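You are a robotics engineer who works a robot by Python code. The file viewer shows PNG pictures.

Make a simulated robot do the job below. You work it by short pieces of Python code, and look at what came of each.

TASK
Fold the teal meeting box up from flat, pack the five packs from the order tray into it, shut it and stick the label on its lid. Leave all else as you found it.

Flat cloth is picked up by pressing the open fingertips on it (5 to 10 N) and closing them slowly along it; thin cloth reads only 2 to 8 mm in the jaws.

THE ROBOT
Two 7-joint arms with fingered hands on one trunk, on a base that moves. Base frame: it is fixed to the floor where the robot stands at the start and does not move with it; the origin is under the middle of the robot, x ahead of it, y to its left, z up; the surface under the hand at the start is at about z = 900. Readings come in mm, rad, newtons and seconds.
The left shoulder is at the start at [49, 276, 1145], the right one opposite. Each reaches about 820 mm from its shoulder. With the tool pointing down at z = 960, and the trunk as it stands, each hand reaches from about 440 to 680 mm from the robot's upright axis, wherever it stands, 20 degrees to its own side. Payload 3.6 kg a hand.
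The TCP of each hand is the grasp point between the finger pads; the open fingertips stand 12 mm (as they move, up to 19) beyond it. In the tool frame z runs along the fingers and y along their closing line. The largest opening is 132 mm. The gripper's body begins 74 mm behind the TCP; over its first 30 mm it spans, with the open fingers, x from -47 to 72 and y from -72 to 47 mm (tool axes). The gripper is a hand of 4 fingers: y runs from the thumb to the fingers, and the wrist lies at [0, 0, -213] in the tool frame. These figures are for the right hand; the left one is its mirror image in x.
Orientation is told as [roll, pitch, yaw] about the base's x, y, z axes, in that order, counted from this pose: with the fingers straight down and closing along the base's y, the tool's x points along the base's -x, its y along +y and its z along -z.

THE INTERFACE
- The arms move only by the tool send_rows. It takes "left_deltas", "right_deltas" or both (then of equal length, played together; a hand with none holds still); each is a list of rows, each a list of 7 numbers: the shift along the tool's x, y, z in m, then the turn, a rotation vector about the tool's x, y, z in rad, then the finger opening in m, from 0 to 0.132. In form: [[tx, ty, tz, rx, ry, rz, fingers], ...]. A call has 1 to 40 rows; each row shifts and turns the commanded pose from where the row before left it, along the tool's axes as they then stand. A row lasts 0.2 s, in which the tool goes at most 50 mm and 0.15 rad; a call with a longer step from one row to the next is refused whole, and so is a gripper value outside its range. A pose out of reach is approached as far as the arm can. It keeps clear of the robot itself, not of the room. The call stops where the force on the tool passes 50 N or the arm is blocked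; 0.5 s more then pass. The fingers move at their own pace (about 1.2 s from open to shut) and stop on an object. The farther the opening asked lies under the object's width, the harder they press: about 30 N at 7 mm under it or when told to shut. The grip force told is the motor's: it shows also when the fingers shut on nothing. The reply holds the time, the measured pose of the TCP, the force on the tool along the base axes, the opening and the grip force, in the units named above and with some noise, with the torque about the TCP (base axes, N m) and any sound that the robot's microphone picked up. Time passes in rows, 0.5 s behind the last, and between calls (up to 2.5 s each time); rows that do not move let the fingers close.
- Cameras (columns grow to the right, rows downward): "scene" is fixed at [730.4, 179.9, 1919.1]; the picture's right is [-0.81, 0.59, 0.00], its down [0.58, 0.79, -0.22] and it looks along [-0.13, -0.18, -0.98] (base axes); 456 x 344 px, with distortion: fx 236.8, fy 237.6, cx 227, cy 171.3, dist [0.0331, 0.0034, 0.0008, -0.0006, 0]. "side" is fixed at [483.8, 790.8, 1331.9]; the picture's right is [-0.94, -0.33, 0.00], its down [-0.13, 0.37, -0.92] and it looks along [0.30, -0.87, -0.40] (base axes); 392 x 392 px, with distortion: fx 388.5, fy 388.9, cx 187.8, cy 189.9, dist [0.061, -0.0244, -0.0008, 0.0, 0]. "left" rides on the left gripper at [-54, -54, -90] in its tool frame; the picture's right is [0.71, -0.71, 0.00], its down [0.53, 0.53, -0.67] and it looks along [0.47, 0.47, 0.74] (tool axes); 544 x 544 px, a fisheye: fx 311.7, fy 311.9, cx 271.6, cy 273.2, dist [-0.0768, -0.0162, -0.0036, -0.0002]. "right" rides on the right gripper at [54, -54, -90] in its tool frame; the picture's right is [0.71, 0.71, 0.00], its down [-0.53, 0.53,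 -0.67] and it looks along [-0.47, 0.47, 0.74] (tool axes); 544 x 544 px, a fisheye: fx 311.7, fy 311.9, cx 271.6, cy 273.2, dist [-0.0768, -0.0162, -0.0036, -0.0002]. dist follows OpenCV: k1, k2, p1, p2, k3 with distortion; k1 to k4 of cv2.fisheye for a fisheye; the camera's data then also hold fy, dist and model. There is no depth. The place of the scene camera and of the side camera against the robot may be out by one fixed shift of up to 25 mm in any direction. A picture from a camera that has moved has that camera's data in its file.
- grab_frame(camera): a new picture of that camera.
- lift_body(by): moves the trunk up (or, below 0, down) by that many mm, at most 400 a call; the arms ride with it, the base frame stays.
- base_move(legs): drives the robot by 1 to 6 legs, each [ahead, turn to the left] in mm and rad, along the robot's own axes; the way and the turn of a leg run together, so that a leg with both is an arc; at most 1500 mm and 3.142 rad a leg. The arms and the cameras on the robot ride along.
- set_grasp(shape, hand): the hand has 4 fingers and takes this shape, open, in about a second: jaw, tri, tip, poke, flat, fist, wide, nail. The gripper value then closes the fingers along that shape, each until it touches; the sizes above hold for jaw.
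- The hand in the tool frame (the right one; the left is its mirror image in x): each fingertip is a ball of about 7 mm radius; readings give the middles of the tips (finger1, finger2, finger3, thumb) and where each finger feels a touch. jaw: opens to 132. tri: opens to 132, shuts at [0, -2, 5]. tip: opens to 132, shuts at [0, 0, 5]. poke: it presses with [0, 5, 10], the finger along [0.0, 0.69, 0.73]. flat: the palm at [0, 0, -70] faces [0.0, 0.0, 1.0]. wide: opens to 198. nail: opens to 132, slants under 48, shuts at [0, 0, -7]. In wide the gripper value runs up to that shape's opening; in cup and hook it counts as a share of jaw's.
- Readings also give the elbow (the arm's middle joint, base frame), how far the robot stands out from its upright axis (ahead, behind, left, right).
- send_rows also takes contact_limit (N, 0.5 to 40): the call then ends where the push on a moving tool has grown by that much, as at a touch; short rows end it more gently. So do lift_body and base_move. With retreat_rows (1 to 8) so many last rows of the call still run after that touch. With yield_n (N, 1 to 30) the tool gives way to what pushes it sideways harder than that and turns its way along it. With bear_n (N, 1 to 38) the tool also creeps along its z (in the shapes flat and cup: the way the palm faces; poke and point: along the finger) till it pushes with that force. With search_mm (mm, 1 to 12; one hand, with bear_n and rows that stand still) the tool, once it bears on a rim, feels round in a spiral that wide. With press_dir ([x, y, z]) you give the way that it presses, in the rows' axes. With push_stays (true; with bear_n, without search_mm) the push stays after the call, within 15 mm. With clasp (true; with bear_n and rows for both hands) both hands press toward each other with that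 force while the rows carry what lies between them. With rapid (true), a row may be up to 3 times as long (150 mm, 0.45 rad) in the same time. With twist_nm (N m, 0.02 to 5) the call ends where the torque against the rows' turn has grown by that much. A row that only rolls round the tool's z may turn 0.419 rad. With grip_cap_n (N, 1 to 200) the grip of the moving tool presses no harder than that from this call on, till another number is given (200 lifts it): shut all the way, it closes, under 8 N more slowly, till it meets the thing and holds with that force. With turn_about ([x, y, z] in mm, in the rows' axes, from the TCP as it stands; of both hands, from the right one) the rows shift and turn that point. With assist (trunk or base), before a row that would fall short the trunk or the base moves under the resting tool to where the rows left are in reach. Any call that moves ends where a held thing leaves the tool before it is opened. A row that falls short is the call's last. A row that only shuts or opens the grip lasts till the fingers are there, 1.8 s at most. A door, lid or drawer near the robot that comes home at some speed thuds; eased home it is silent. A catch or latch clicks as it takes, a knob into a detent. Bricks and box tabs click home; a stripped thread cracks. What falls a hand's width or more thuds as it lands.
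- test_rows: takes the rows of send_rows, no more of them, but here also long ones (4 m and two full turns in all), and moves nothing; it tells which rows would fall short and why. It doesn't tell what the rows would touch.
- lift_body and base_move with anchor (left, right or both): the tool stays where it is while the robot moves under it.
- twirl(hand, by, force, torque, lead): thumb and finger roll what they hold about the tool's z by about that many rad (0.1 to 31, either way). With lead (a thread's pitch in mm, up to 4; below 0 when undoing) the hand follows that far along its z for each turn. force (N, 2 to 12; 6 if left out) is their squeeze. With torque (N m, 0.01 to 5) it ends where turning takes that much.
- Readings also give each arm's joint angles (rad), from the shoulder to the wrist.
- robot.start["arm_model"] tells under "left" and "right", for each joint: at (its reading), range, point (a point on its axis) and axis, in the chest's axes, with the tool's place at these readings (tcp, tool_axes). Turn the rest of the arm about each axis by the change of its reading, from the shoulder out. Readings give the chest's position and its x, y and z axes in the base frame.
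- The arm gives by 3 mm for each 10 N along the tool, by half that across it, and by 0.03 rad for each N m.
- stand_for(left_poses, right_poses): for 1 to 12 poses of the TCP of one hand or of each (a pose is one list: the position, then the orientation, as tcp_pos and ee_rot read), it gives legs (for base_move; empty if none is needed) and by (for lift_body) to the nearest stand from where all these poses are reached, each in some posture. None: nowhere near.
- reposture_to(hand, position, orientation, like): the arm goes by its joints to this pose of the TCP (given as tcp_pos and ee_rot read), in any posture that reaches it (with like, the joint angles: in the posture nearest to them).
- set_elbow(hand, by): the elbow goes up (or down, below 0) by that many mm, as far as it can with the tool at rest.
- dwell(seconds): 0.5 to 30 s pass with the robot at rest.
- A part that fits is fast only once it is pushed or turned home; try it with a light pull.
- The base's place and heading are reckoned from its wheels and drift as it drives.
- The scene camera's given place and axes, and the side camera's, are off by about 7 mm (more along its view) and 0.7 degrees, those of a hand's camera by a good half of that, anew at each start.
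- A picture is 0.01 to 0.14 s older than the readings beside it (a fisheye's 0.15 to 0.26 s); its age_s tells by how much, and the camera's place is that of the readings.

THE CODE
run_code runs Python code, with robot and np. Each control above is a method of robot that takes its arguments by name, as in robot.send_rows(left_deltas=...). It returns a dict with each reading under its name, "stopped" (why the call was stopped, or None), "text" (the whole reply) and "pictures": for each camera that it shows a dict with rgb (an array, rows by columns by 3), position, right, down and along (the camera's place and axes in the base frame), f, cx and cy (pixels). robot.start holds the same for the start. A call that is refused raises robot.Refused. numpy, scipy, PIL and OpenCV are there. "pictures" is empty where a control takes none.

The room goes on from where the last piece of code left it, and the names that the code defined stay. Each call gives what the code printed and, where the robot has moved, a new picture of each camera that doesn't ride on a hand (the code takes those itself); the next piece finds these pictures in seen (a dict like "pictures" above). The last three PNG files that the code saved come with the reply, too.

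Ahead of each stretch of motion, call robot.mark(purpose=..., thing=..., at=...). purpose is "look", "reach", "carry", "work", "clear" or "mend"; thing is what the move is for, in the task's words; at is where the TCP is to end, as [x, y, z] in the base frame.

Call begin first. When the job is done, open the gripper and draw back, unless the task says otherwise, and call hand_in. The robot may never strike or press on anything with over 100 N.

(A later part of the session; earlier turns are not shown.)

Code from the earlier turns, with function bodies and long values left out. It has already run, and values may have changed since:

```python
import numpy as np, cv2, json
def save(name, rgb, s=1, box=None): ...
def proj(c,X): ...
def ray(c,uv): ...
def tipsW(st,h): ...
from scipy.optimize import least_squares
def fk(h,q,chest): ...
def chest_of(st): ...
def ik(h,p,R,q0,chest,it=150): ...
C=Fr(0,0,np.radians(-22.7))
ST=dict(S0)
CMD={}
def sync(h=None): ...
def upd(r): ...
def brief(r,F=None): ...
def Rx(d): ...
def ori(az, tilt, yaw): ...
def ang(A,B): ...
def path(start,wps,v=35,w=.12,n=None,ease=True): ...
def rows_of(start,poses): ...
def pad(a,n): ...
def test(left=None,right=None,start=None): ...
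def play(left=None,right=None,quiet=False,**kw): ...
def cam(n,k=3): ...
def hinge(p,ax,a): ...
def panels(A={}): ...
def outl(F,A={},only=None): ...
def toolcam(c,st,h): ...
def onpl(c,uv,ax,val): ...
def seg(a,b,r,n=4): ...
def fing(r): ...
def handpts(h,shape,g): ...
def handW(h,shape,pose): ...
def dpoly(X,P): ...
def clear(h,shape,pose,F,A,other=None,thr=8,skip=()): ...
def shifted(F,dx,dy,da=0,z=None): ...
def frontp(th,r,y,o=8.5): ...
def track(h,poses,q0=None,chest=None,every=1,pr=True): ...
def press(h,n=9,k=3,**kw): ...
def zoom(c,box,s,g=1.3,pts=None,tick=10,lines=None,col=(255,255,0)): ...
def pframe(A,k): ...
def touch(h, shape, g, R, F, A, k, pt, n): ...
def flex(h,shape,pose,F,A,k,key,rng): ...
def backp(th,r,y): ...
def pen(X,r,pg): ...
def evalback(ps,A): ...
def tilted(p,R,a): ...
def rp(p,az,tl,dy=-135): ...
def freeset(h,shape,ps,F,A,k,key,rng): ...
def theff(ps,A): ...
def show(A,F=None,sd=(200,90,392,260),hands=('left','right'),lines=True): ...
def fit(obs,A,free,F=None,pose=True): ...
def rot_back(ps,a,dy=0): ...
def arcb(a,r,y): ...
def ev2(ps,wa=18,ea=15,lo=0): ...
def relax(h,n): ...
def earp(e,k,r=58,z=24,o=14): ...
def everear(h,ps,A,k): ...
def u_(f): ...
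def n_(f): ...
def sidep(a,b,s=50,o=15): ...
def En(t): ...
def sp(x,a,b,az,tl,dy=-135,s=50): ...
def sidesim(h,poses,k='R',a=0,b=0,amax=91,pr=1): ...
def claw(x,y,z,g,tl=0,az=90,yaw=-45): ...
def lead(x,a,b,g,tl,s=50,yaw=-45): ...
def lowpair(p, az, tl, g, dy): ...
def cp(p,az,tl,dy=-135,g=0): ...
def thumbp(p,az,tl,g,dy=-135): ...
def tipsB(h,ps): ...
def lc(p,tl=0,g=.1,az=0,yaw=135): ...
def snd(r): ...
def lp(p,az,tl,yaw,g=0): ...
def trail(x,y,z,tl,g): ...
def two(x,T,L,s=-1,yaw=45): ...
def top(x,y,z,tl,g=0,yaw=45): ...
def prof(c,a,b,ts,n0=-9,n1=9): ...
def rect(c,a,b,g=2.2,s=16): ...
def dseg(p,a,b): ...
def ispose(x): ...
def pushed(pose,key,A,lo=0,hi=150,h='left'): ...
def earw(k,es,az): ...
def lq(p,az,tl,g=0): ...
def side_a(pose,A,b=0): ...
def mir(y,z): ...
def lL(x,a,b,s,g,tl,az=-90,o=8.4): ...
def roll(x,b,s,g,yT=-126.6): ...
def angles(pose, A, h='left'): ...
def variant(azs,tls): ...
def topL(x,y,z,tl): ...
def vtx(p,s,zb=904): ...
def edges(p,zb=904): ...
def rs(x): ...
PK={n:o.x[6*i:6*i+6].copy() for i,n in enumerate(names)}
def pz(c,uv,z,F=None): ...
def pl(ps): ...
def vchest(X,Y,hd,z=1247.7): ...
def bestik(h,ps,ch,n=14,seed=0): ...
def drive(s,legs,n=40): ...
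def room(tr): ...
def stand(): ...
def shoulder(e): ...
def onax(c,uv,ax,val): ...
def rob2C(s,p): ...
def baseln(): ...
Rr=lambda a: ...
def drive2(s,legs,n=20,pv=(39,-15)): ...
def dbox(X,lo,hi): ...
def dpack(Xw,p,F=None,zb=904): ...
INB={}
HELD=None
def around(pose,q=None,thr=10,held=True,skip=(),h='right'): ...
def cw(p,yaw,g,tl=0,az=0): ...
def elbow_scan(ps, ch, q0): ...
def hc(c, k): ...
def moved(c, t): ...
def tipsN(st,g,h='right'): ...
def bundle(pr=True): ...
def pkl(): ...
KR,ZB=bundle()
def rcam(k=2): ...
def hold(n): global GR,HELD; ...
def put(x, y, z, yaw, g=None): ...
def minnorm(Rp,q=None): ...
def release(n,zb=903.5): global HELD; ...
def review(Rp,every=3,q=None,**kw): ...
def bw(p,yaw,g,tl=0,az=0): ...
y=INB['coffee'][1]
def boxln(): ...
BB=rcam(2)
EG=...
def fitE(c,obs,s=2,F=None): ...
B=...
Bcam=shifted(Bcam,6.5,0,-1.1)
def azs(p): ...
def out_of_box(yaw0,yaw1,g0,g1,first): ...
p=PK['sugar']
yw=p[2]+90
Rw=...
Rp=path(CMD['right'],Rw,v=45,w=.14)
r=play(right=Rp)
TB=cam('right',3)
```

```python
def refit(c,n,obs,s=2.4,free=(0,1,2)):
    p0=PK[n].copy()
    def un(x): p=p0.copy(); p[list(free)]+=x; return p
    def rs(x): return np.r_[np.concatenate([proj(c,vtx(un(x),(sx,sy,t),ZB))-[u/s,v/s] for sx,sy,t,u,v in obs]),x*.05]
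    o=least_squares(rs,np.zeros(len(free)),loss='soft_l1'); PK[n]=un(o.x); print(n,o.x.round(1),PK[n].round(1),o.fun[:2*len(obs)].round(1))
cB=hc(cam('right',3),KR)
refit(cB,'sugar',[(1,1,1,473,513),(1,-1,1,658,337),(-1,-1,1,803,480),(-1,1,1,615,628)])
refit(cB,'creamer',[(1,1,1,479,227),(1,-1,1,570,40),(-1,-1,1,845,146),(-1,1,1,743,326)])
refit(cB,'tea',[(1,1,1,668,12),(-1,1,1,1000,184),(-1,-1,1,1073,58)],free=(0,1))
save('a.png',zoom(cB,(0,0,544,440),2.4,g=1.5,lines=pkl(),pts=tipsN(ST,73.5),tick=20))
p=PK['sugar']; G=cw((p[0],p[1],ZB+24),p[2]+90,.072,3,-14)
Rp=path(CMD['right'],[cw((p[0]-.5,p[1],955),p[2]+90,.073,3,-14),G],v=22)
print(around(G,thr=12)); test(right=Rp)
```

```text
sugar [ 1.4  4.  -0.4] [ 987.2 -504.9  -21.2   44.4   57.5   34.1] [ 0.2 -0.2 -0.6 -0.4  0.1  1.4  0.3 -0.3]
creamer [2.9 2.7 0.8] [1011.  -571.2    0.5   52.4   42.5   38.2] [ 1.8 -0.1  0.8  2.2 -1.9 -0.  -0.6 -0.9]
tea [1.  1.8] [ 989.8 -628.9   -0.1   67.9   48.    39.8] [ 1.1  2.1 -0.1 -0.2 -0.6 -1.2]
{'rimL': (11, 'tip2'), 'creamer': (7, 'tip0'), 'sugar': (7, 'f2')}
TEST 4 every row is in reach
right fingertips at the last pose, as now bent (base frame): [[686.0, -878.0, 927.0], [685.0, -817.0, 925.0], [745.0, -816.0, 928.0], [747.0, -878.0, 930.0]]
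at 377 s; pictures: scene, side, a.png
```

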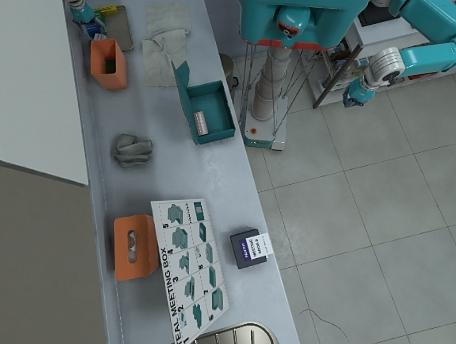

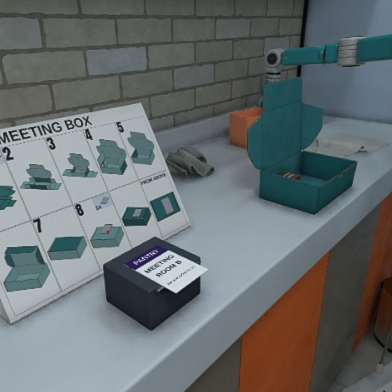

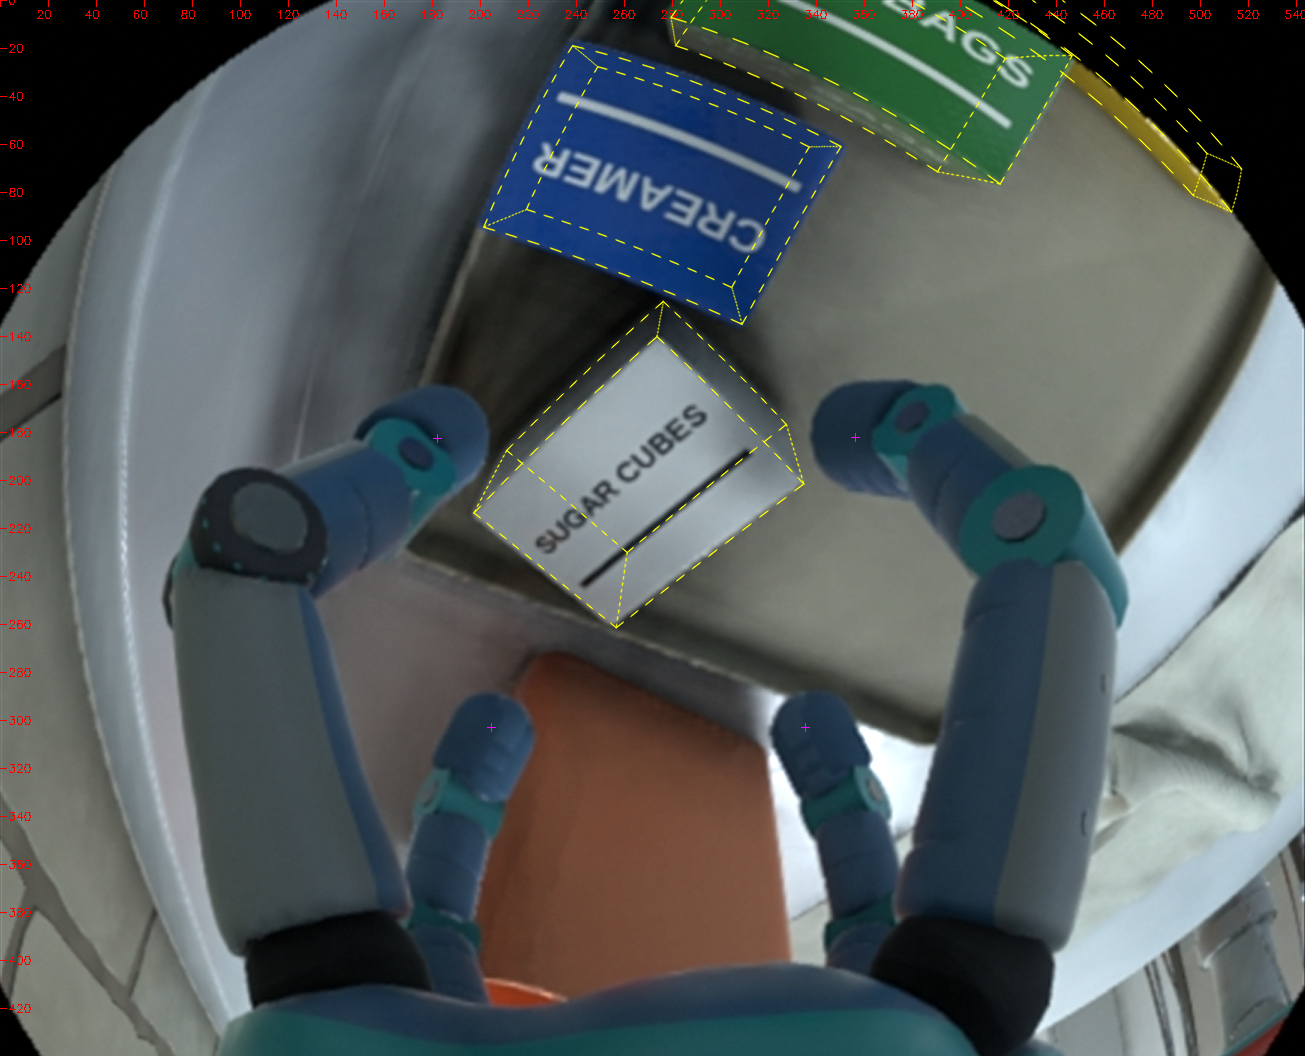

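```python
robot.mark(purpose='reach',thing='sugar cubes pack',at=[float(x) for x in G[0]])
r=play(right=Rp+[(G[0],G[1],.033)]*2); snd(r)
print(ST['right_fingertips'],ST['chest position'])
save('a.png',zoom(rcam(),(0,0,544,440),2,g=1.5,lines=pkl(),pts=tipsW(ST,'right'),tick=20))
hold('sugar'); g=CMD['right'][2]
def to_box(first,yaw0,yaw1,last):
    f=lambda t:yaw0+(yaw1-yaw0)*t; g=CMD['right'][2]
    return first+[cw((845,-350,1115),f(.3),g),cw((755,-248,1146),f(.5),g),cw((625,-198,1166),f(.7),g),cw((556,-110,1150),f(.9),g)]+last
Rw=to_box([cw((p[0]-1,p[1],975),p[2]+90,g,3,-14),cw((945,-490,1075),80,g,2,-14)],69,181.5,[put(-12,-44,150,90)])
Rp=path(CMD['right'],Rw,v=45,w=.14); review(Rp,4); test(right=Rp)
```

```text
t 379.2 stopped: None
left pos [  70.3  136.8 1093.6] err [ 1.3 -1.2  0.2] rerr [-0.001 -0.002  0.001] F [-0.6 -0.1 -0.8] w 0.0 29.8 q [ 1.34  1.09 -1.03  2.06 -1.44  1.7   2.32] elb [-213.  121. 1270.]
right pos [ 987.2 -504.2  931.5] err [ 0.3  0.7 -2.6] rerr [ 0.004 -0.004 -0.002] F [-0.3 -0.8 -0.3] w 49.9 11.6 q [ 2.9   2.5  -2.58  0.56 -2.    1.41  0.41] elb [ 689. -484. 1188.]
  > left_mean force: [0.1, 0.09, -0.11]
  > right_mean force: [-0.18, -0.25, 0.27]
  > right_touch: [[29.6, 0.6, 5.5], [0.0, 21.7, 4.0], [-30.3, 0.0, 4.4], [0.2, -23.1, 4.3]]
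  > right joints allow a turn about the tool's z of: [2.618, -3.316]
[[34.1, -0.5, 4.4], [0.1, 26.2, 2.7], [-34.0, 0.3, 5.4], [-0.4, -28.2, 3.7]] [22.0, -335.3, 1235.4]
0 [ 987. -505.  956.] [ 2.8  2.5 -2.5  0.6 -2.   1.5  0.5] m 0.02 j3 e0 sw 588 elb [ 688. -499. 1198.] {'creamer': (10, 'pack')}
4 [ 920. -461. 1096.] [ 1.9  2.4 -2.   1.3 -1.5  1.6  0.6] m 0.16 j2 e0 sw 507 elb [ 648. -571. 1295.] 
8 [ 821. -319. 1129.] [ 1.5  2.3 -1.6  1.8 -1.3  1.5  0.7] m 0.25 j2 e0 sw 409 elb [ 651. -553. 1344.] 
12 [ 684. -222. 1165.] [ 1.5  2.2 -1.3  2.2 -1.1  1.6  0.8] m 0.29 j4 e0 sw 318 elb [ 676. -511. 1359.] 
16 [ 561. -119. 1159.] [ 1.5  1.6 -1.1  2.3 -1.2  1.6  0.9] m 0.21 j4 e0 sw 299 elb [ 723. -357. 1347.] 
19 [ 559.  -76. 1078.] [ 1.4  1.5 -1.2  2.3 -1.4  1.4  0.7] m 0.24 j4 e0 sw 306 elb [ 729. -323. 1315.] 
TEST 20 every row is in reach
right fingertips at the last pose, as now bent (base frame): [[518.0, -299.0, 1073.0], [477.0, -311.0, 1074.0], [455.0, -274.0, 1074.0], [497.0, -260.0, 1076.0]]
at 379 s; pictures: scene, side, a.png
```

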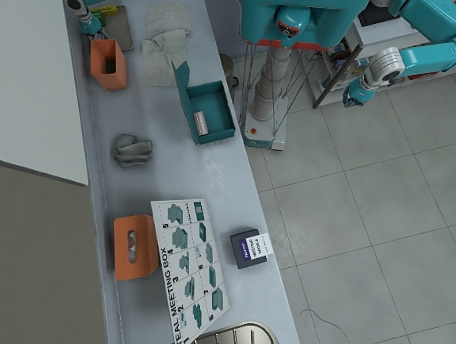

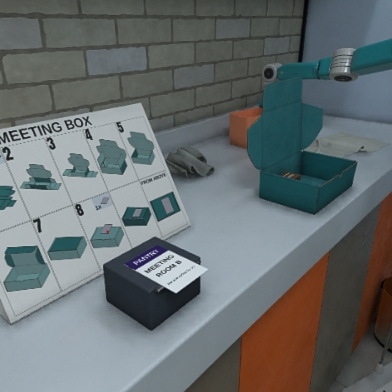

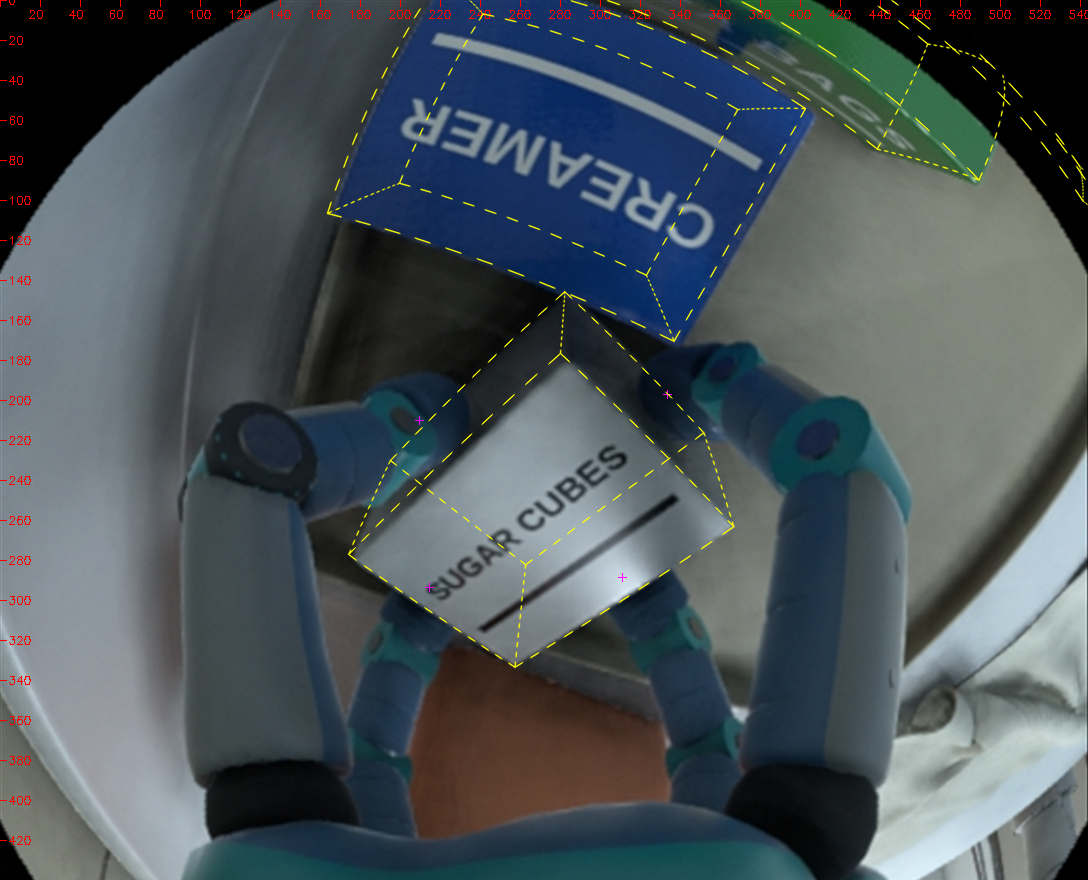

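```python
GR=(GR[0],GR[1],np.array([44.8,59.5,34.1]))
def putu(x,y,z,yaw,tl=0,az=0,g=None):
    # hand of a given yaw and tilt; the held pack's bottom middle over (x,y), its lowest corner at height z
    R_=B.R@ori(az,tl,yaw); o=R_@GR[0]; low=(HELD@R_.T)[:,2].min(); p_=B.w([x,y,z])-[o[0],o[1],low]
    return (p_,R_,CMD['right'][2] if g is None else g)
Rw[-1]=putu(-10,-40,150,180)
Rp=path(CMD['right'],Rw,v=45,w=.14)
robot.mark(purpose='carry',thing='sugar cubes pack',at=[float(x) for x in putu(-9,-40,2,180)[0]])
r=play(right=Rp); snd(r); print(ST['chest position'])
save('a.png',zoom(rcam(2),(0,0,544,480),2,g=1.7,lines=boxln(),tick=20))
Rp=path(CMD['right'],[putu(-9,-40,70,180),putu(-9,-41,2.5,180)],v=28)
review(Rp,2,thr=12)
for i,(q,e,pts) in enumerate(minnorm(Rp)): print(i,q.round(1),C.l(pts[3]).round(),around(Rp[i],q,thr=12))
```

```text
t 383.8 stopped: None
left pos [  70.2  137.3 1093.4] err [ 1.2 -0.7  0. ] rerr [-0.001 -0.002  0.001] F [ 0.8 -0.9 -0.4] w 0.0 30.0 q [ 1.31  1.08 -1.02  2.07 -1.46  1.7   2.32] elb [-211.  119. 1274.]
right pos [ 561.6  -70.9 1079.8] err [ 0.8 -0.4 -0.1] rerr [0.005 0.    0.001] F [-0.8 -0.4 -0.8] w 49.8 12.6 q [ 1.81  1.47 -1.79  2.22 -1.35  1.25  0.65] elb [ 710. -304. 1376.]
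  > right_touch: [[30.2, 0.2, 5.5], [0.4, 21.5, 4.1], [-30.3, -0.2, 5.7], [-0.3, -24.0, 4.0]]
  > right joints allow a turn about the tool's z of: [2.443, -3.665]
[22.0, -334.4, 1244.7]
0 [ 561.  -70. 1067.] [ 1.8  1.5 -1.8  2.2 -1.4  1.2  0.7] m 0.29 j4 e0 sw 318 elb [ 713. -300. 1370.] 
2 [ 562.  -70. 1017.] [ 1.6  1.4 -1.8  2.2 -1.5  1.2  0.7] m 0.29 j4 e0 sw 320 elb [ 718. -286. 1344.] 
4 [562. -71. 966.] [ 1.5  1.3 -1.8  2.2 -1.7  1.1  0.8] m 0.33 j4 e0 sw 328 elb [ 721. -272. 1314.] 
5 [562. -71. 941.] [ 1.4  1.3 -1.8  2.2 -1.7  1.1  0.8] m 0.35 j4 e0 sw 335 elb [ 722. -266. 1297.] {'floor': (10, 'pack'), 'top': (10, 'pack')}
6 [562. -71. 932.] [ 1.4  1.3 -1.7  2.1 -1.7  1.1  0.8] m 0.36 j4 e0 sw 338 elb [ 722. -265. 1290.] {'floor': (1, 'pack'), 'tuck': (11, 'arm'), 'top': (1, 'pack')}
0 [ 1.8  1.5 -1.8  2.2 -1.4  1.2  0.7] [ 712. -299. 1374.] {}
1 [ 1.7  1.4 -1.8  2.2 -1.4  1.2  0.7] [ 713. -291. 1365.] {}
2 [ 1.7  1.4 -1.9  2.2 -1.5  1.1  0.7] [ 714. -283. 1355.] {}
3 [ 1.6  1.4 -1.9  2.2 -1.6  1.1  0.7] [ 715. -273. 1344.] {}
4 [ 1.6  1.3 -1.9  2.2 -1.6  1.   0.8] [ 715. -264. 1332.] {}
5 [ 1.5  1.3 -1.9  2.2 -1.7  1.   0.8] [ 715. -254. 1318.] {'floor': (10, 'pack'), 'top': (10, 'pack')}
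6 [ 1.5  1.3 -1.9  2.1 -1.7  1.   0.8] [ 714. -251. 1314.] {'floor': (1, 'pack'), 'top': (1, 'pack')}
at 384 s; pictures: scene, side, a.png
```

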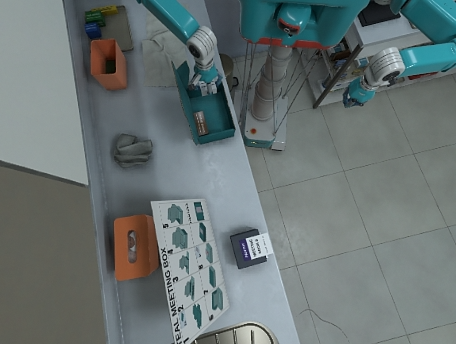

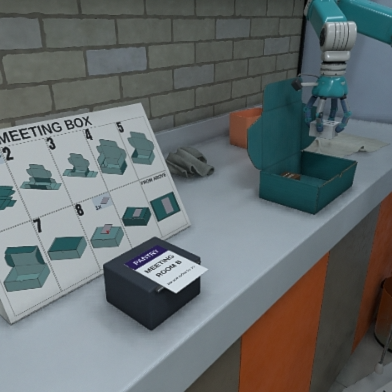

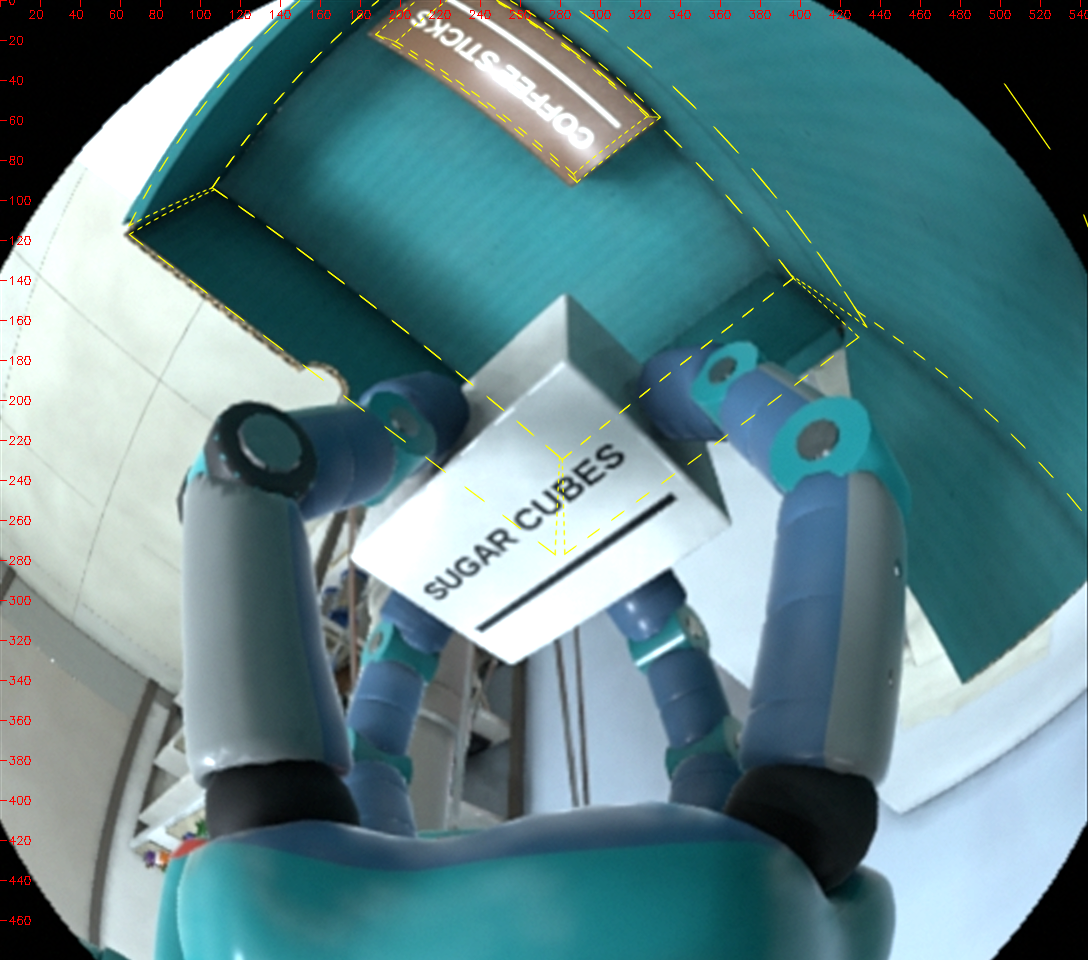

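```python
Rp=path(CMD['right'],[putu(-9,-41,70,180),putu(-9,-43,2.2,180)],v=28)
r=play(right=Rp); snd(r); print(around(CMD['right'],np.array(ST['right_joint angles']),thr=15))
release('sugar')
p=PK['creamer']; tl,az=10,-20; yg=(p[1]-p[4]/2+PK['tea'][1]+PK['tea'][4]/2)/2; print('gap',yg,p[1]-p[4]/2-PK['tea'][1]-PK['tea'][4]/2)
p0,R0,g0=CMD['right']
Rw=out_of_box(180,0,.066,.064,[(p0+[0,0,45],R0,.066),bw((-12,-48,130),172,.066)])+[cw((940,-495,1060),14,.064,7,az),cw((p[0]-2,yg+38,982),0,.064,tl,az)]
Rp=[(p0,R0,.066)]+path((p0,R0,.066),Rw,v=45,w=.14); review(Rp,4); test(right=Rp)
test(right=Rp+path(Rp[-1],[cw((p[0],yg+38,ZB+24),0,.064,tl,az)],v=20))
```

```text
t 385.7 stopped: None
left pos [  70.2  137.2 1093.5] err [ 1.1 -0.8  0.1] rerr [-0.001 -0.002  0.001] F [-0.2  0.5 -0.1] w 0.0 29.9 q [ 1.31  1.08 -1.02  2.07 -1.46  1.71  2.32] elb [-213.  124. 1270.]
right pos [562.4 -74.  931.9] err [ 0.6 -0.6 -0.2] rerr [ 0.005  0.    -0.001] F [-0.2  0.   0. ] w 49.1 12.4 q [ 1.53  1.28 -1.96  2.16 -1.72  0.95  0.81] elb [ 712. -252. 1318.]
  > right_touch: [[29.6, 0.1, 5.6], [-0.3, 20.2, 2.0], [-29.5, -0.4, 5.0], [0.1, -24.6, 3.7]]
  > right joints allow a turn about the tool's z of: [2.094, -3.84]
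{'floor': (1, 'pack'), 'top': (1, 'pack'), 'in_coffee': (13, 'pack')}
sugar [ -8.4 -43.4  90.1  44.8  59.5  34.1   1.5] bottom 3.5
gap -598.7004739519828 12.443349401570256
0 [562. -73. 932.] [ 1.5  1.3 -1.9  2.1 -1.7  1.   0.8] m 0.36 j4 e0 sw 338 elb [ 714. -256. 1311.] {'front': (5, 'f2'), 'inR': (5, 'f1'), 'in_sugar': (2, 'f0')}
1 [562. -73. 954.] [ 1.5  1.3 -1.9  2.2 -1.7  1.   0.8] m 0.34 j4 e0 sw 331 elb [ 716. -266. 1318.] {'inR': (9, 'f1'), 'in_sugar': (7, 'tip0')}
4 [ 558.  -82. 1078.] [ 1.7  1.5 -1.7  2.3 -1.4  1.3  1. ] m 0.25 j4 e0 sw 309 elb [ 715. -314. 1363.] 
8 [ 568. -106. 1148.] [ 1.8  1.6 -1.5  2.3 -1.2  1.5  1.4] m 0.24 j4 e0 sw 306 elb [ 714. -356. 1377.] 
12 [ 658. -213. 1152.] [ 1.6  2.1 -1.4  2.3 -1.2  1.6  1.5] m 0.20 j4 e0 sw 295 elb [ 683. -501. 1358.] 
16 [ 778. -266. 1123.] [ 1.3  2.2 -1.5  2.  -1.2  1.4  1.6] m 0.33 j2 e0 sw 375 elb [ 661. -528. 1371.] 
20 [ 863. -377. 1094.] [ 1.1  2.3 -1.6  1.7 -1.1  1.2  1.6] m 0.24 j2 e0 sw 441 elb [ 639. -542. 1391.] 
24 [ 952. -510. 1056.] [ 0.9  2.2 -1.9  1.3 -0.8  1.   1.6] m 0.34 j2 e0 sw 521 elb [ 660. -521. 1382.] 
27 [1008. -560.  987.] [ 0.7  1.8 -2.2  0.7  0.   0.9  1.2] m 0.33 j3 e0 sw 582 elb [ 717. -461. 1300.] 
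TEST 28 every row is in reach
right fingertips at the last pose, as now bent (base frame): [[683.0, -895.0, 974.0], [724.0, -884.0, 980.0], [745.0, -920.0, 985.0], [703.0, -933.0, 981.0]]
TEST 32 every row is in reach
right fingertips at the last pose, as now bent (base frame): [[685.0, -895.0, 921.0], [726.0, -885.0, 927.0], [747.0, -921.0, 932.0], [705.0, -934.0, 928.0]]
at 386 s; pictures: scene, side
```

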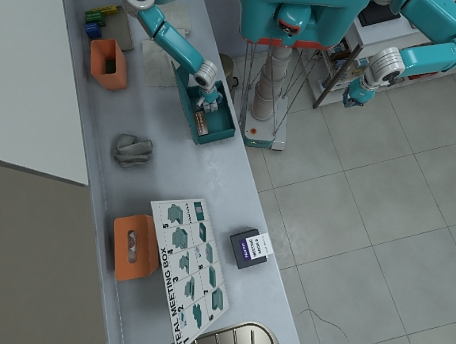

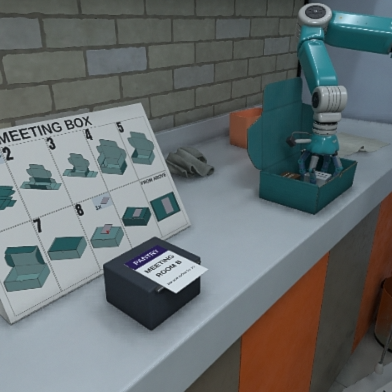

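```python
robot.mark(purpose='clear',thing='sugar cubes pack',at=[float(x) for x in p0+[0,0,45]])
r=play(right=Rp[:1],quiet=True); print(r['stopped'],ST['right_grip_width'],ST['right_contact_force'])
robot.mark(purpose='reach',thing='creamer pack',at=[float(x) for x in Rw[-1][0]])
r=play(right=Rp[1:]); snd(r); print(ST['chest position'])
cC=rcam(3)
save('a.png',zoom(cC,(0,0,544,440),2.4,g=1.5,lines=pkl(),pts=tipsN(ST,63.5),tick=20))
s_=cam('scene',4); save('b.png',zoom(s_,(170,50,250,150),8,g=1.5,lines=[[Bcam.w(C.l(v)) for v in l] for k,p in INB.items() for l in edges(p,p[6])][::6]))
```

```text
None 66.2 [-0.5, 0.1, 0.1]
t 393.0 stopped: None
left pos [  70.4  137.2 1093.4] err [ 1.3 -0.9  0. ] rerr [-0.001 -0.002  0.001] F [-1.4  1.7  0.5] w 0.0 29.7 q [ 1.35  1.09 -1.05  2.06 -1.44  1.69  2.32] elb [-213.  122. 1272.]
right pos [1007.9 -560.7  982.9] err [-0.3 -0.3 -4. ] rerr [ 0.008 -0.002  0.001] F [-0.7  0.   0.5] w 64.0 0.0 q [ 2.65  2.39 -2.58  0.54 -1.77  1.31  1.54] elb [ 686. -511. 1227.]
  > right joints allow a turn about the tool's z of: [1.396, -4.538]
[20.9, -334.5, 1235.7]
at 393 s; pictures: scene, side, a.png, b.png
```

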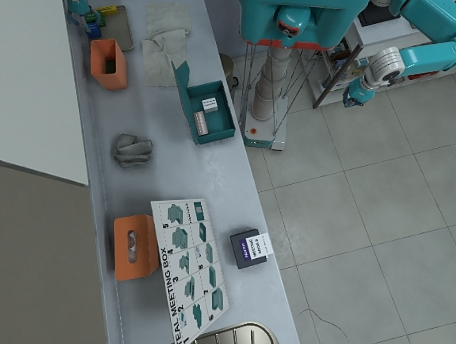

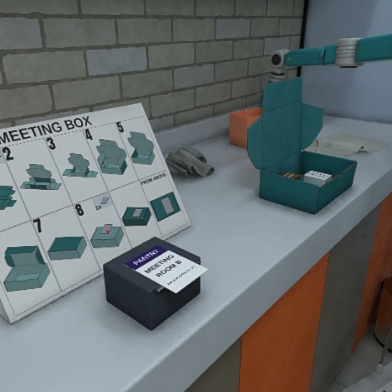

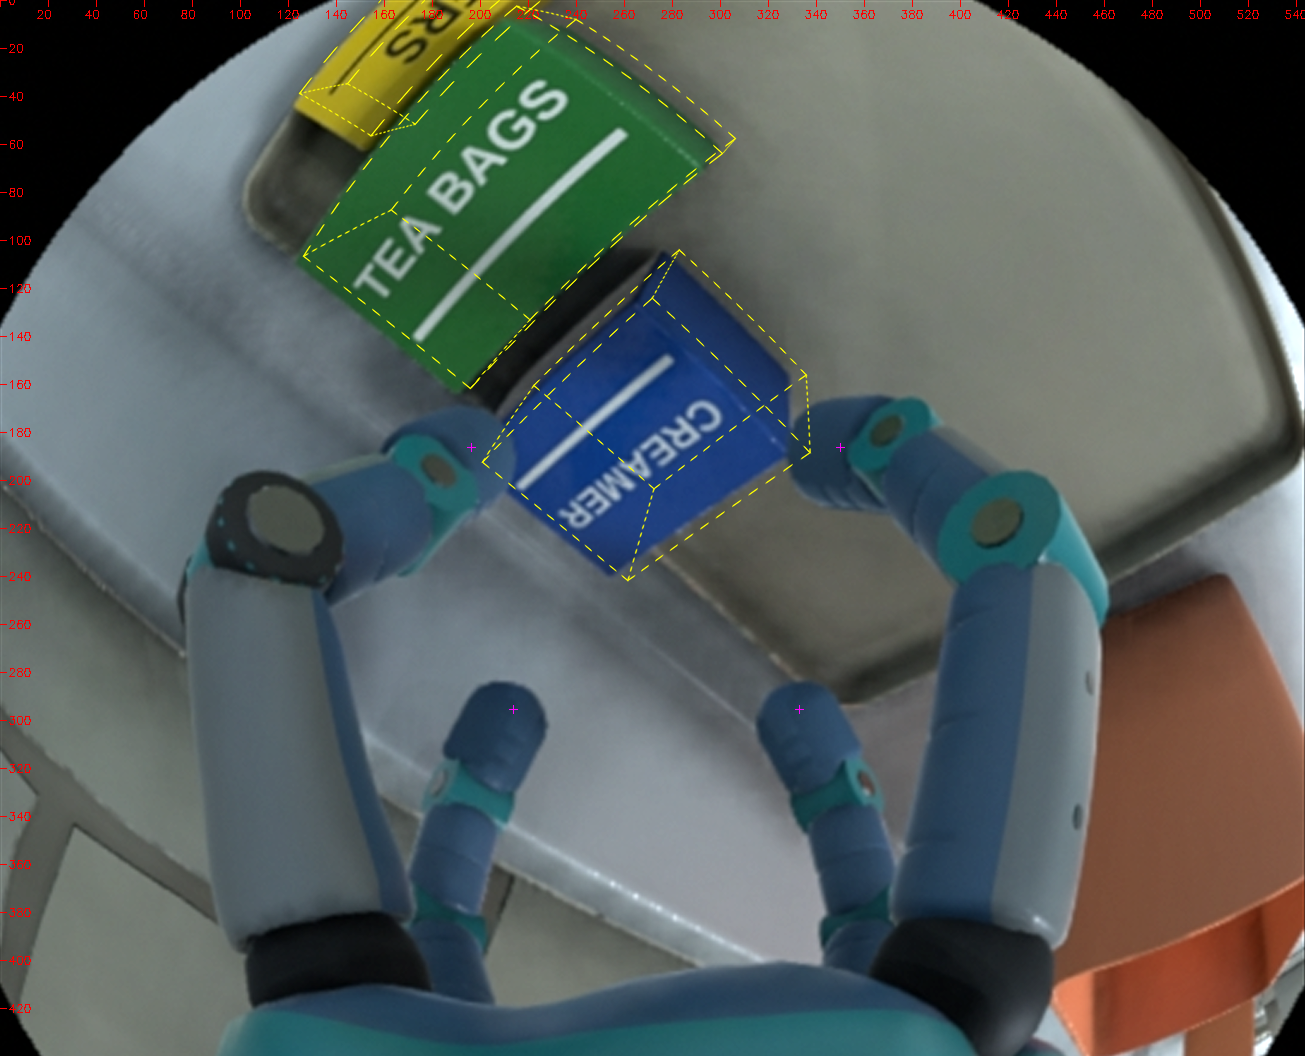

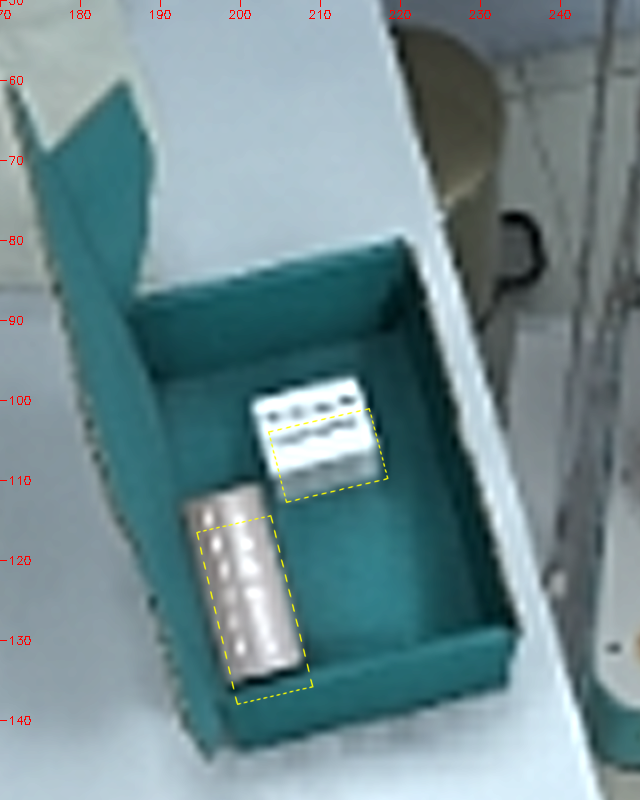

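```python
refit(cC,'creamer',[(-1,-1,1,632,305),(-1,1,1,790,455),(1,1,1,608,577),(-1,-1,0,660,253),(-1,1,0,790,378)])
refit(cC,'tea',[(-1,1,1,702,167),(-1,-1,1,505,20),(1,-1,1,297,263),(1,1,1,455,393)],free=(0,1,2,3,4))
refit(cC,'yellow',[(1,1,1,363,150),(1,-1,1,294,108)],free=(0,1))
save('a.png',zoom(cC,(100,0,400,300),3.5,g=1.6,lines=pkl(),pts=tipsN(ST,63.5),tick=20))
p=PK['creamer']; t_=PK['tea']; yg=(p[1]-p[4]/2+t_[1]+t_[4]/2)/2; print('gap',yg,p[1]-p[4]/2-t_[1]-t_[4]/2)
print(C.l(tipsW(ST,'right')).round(1))
```

```text
creamer [ 3.5 -2.1 -0.6] [1014.5 -573.3   -0.    52.4   42.5   38.2] [-0.2 -1.2 -0.5  0.3  0.4  1.9  1.1  0.  -0.5 -0.2]
tea [ 3.4 -0.3 -1.1 -1.2 -1.2] [ 993.2 -629.3   -1.2   66.7   46.9   39.8] [-0.3  0.   0.2 -0.2 -0.1 -0.   0.2  0.1]
yellow [3.9 1.2] [ 948.1 -675.8    0.3  113.9   26.2   21.6] [ 0.4  0.3 -0.5 -0.4]
gap -600.2139704874428 11.271617416230889
[[ 970.8 -561.5  971.5]
 [1008.9 -521.5  976. ]
 [1047.4 -560.5  984.7]
 [1008.8 -598.5  980.4]]
at 393 s; pictures: a.png
```

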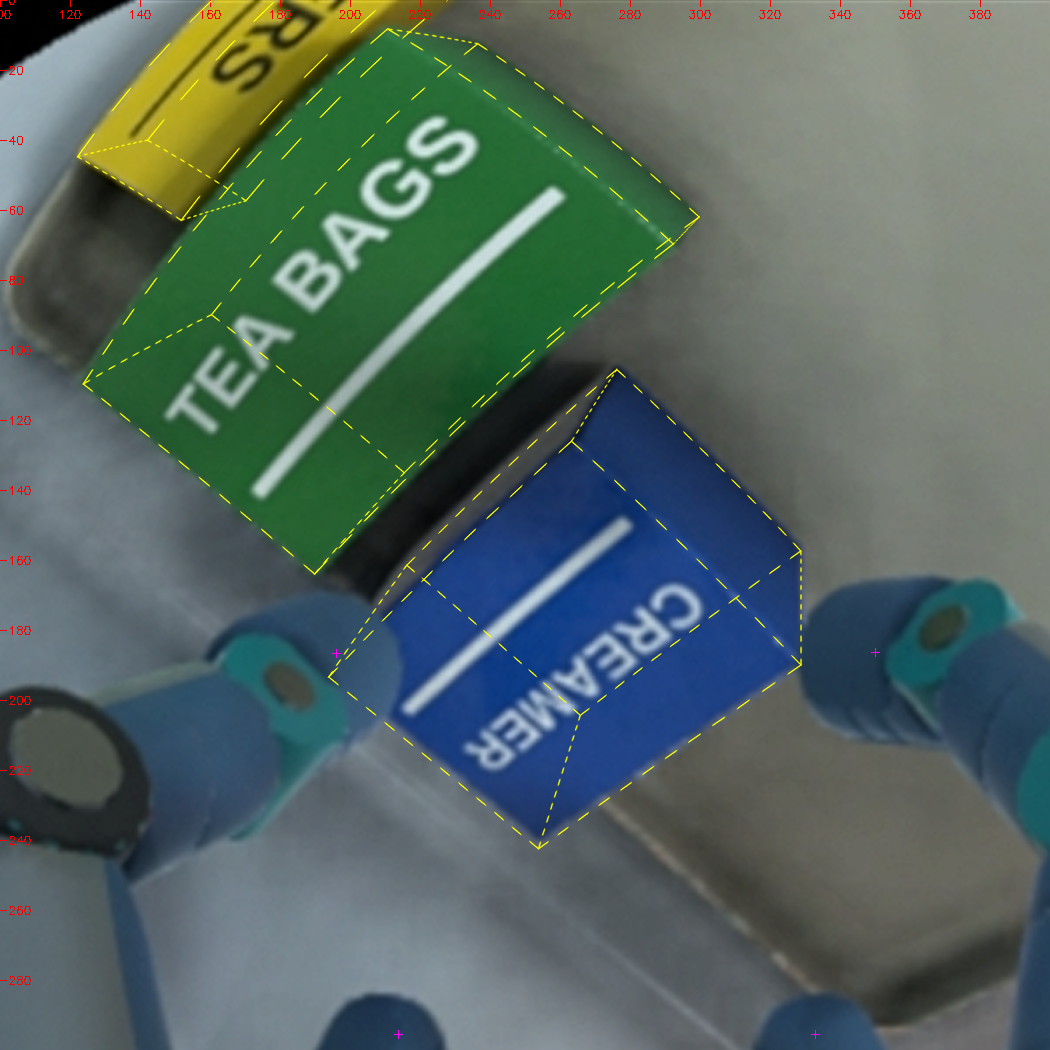

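```python
x=p[0]; G=cw((x,yg+38+4,933.5),0,.062,tl,az)
Rp=path(CMD['right'],[cw((x,yg+38,953),0,.062,tl,az)],v=16)+[cw((x,yg+38+dy,z),0,.062,tl,az) for dy,z in((1.5,949.5),(3.5,946),(5,942),(5,937))]+[G]
t=test(right=Rp)
if 'every row' in t['text']:
    robot.mark(purpose='reach',thing='creamer pack',at=[float(v) for v in G[0]])
    r=play(right=Rp); snd(r)
    save('a.png',zoom(rcam(),(60,0,460,380),2.5,g=1.6,lines=pkl(),pts=tipsW(ST,'right'),tick=20))
    print(C.l(tipsW(ST,'right')).round(1))
```

```text
TEST 9 right hand would fall short: row 7 (row 7: joint 1, 3 at its end (1 is at the shoulder); short by 5.0 mm and 0.0 rad; another posture of the arm reaches the last pose; with assist the robot looks for a place from which the rows are in reach)
right fingertips at the last pose, as now bent (base frame): [[685.0, -893.0, 924.0], [735.0, -871.0, 929.0], [756.0, -922.0, 937.0], [705.0, -942.0, 933.0]]
at 393 s; pictures: scene, side
```

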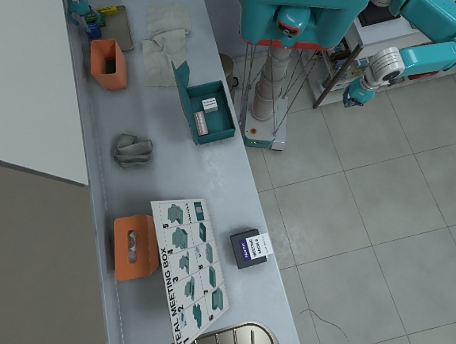

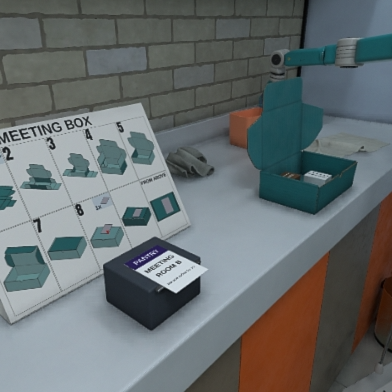

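```python
robot.mark(purpose='reach',thing='creamer pack',at=[float(v) for v in G[0]])
c0=CMD['right']; z0=ST['right_tcp_pos'][2]
r=upd(robot.lift_body(by=-26)); print(r['stopped']); dz=ST['right_tcp_pos'][2]-z0; print(dz,ST['chest position'])
CMD['right']=(c0[0]+[0,0,-26],c0[1],c0[2]); sync('left'); brief(r)
Rp=path(CMD['right'],[cw((x,yg+38,953),0,.062,tl,az)],v=8)+[cw((x,yg+38+dy,z),0,.062,tl,az) for dy,z in((1.5,949.5),(3.5,946),(5,942),(5,937))]+[G]
t=test(right=Rp)
```

```text
None
-25.299999999999955 [21.8, -334.7, 1212.8]
t 394.0 stopped: None
left pos [  70.   138.4 1067.8] err [0. 0. 0.] rerr [0. 0. 0.] F [-0.7 -0.7 -0.7] w 0.0 30.0 q [ 1.28  1.06 -0.96  2.06 -1.47  1.75  2.33] elb [-211.  124. 1231.]
right pos [1007.1 -561.5  957.6] err [-1.1 -1.1 -3.3] rerr [ 0.007 -0.003  0.001] F [ 0.2 -0.1 -0.3] w 64.0 0.0 q [ 2.67  2.4  -2.55  0.54 -1.82  1.32  1.53] elb [ 688. -511. 1201.]
TEST 6 every row is in reach
right fingertips at the last pose, as now bent (base frame): [[685.0, -893.0, 924.0], [735.0, -871.0, 929.0], [756.0, -922.0, 937.0], [705.0, -942.0, 933.0]]
at 394 s; pictures: scene, side
```

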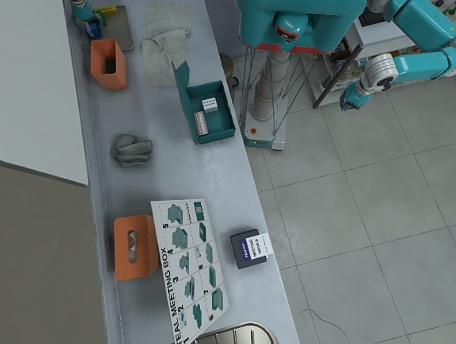

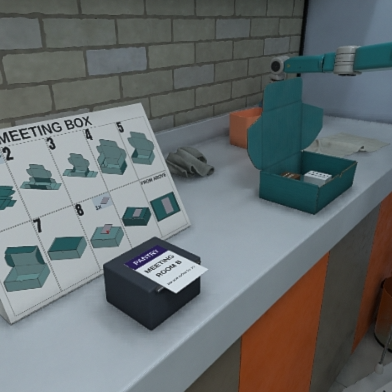

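```python
Rp=[cw((x,yg+38,954.5),0,.062,tl,az)]+Rp[1:]
Rp=[Rp[0],cw((x,yg+38,952),0,.062,tl,az)]+Rp[1:]
r=play(right=Rp); snd(r)
save('a.png',zoom(rcam(),(60,0,460,380),2.5,g=1.6,lines=pkl(),pts=tipsW(ST,'right'),tick=20))
print(C.l(tipsW(ST,'right')).round(1))
```

```text
t 395.8 stopped: None
left pos [  70.   138.  1067.4] err [-0.  -0.4 -0.4] rerr [0. 0. 0.] F [-0.1  0.2  0.5] w 0.0 29.7 q [ 1.29  1.06 -0.96  2.06 -1.46  1.76  2.33] elb [-211.  123. 1234.]
right pos [1012.4 -558.   936.3] err [-1.3 -0.1 -2.1] rerr [ 0.007 -0.003  0.001] F [ 0.7 -0.7  0.7] w 61.0 0.1 q [ 2.95  2.41 -2.54  0.31 -2.04  1.3   1.42] elb [ 700. -478. 1192.]
  > right_touch: [-, -, -, [1.3, -49.5, -6.8]]
  > right joints allow a turn about the tool's z of: [1.571, -4.363]
[[ 975.8 -558.7  923.9]
 [1013.9 -521.7  927.8]
 [1049.9 -558.3  937.4]
 [1013.5 -594.6  932.9]]
at 396 s; pictures: scene, side, a.png
```

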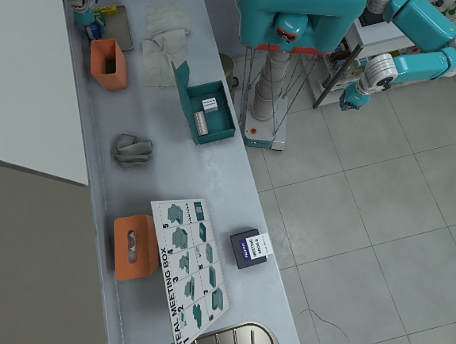

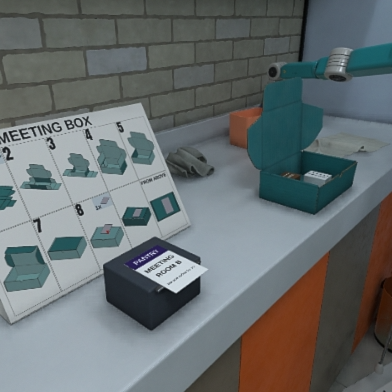

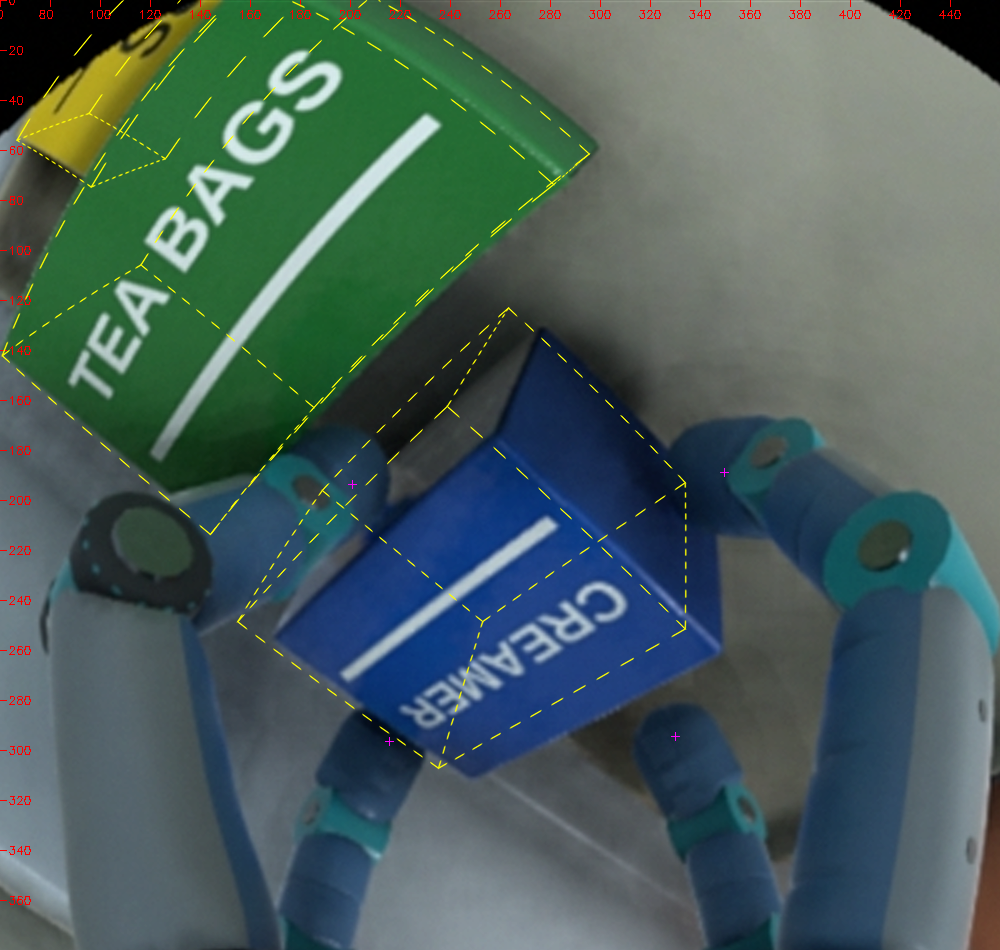

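```python
r=play(right=[(G[0],G[1],.031)]*2); snd(r); print(ST['right_fingertips'])
PK['creamer'][1]+=12
cD=rcam()
save('a.png',zoom(cD,(60,0,460,380),2.5,g=1.6,lines=pkl(),pts=tipsW(ST,'right'),tick=20))
```

```text
t 396.9 stopped: None
left pos [  70.1  137.9 1067.4] err [ 0.1 -0.5 -0.4] rerr [0. 0. 0.] F [-0.4  0.  -0.4] w 0.0 30.3 q [ 1.29  1.06 -0.96  2.06 -1.46  1.76  2.33] elb [-211.  123. 1234.]
right pos [1012.2 -558.1  935.8] err [-1.5 -0.2 -2.6] rerr [ 0.007 -0.001  0.001] F [ 0.2 -0.1  0.3] w 49.1 11.6 q [ 2.95  2.41 -2.54  0.31 -2.04  1.3   1.42] elb [ 700. -478. 1192.]
  > left_mean force: [0.0, -0.43, 0.17]
  > right_mean force: [0.04, -0.43, 0.43]
  > right_touch: [[27.4, -0.2, 6.9], [0.0, 18.9, 3.7], [-28.2, -0.2, 3.6], [-0.3, -26.2, 3.5]]
  > right joints allow a turn about the tool's z of: [1.571, -4.363]
[[32.4, 0.2, 4.4], [-0.4, 23.0, 2.9], [-30.8, -0.1, 5.3], [0.0, -30.2, 5.4]]
at 397 s; pictures: scene, side, a.png
```

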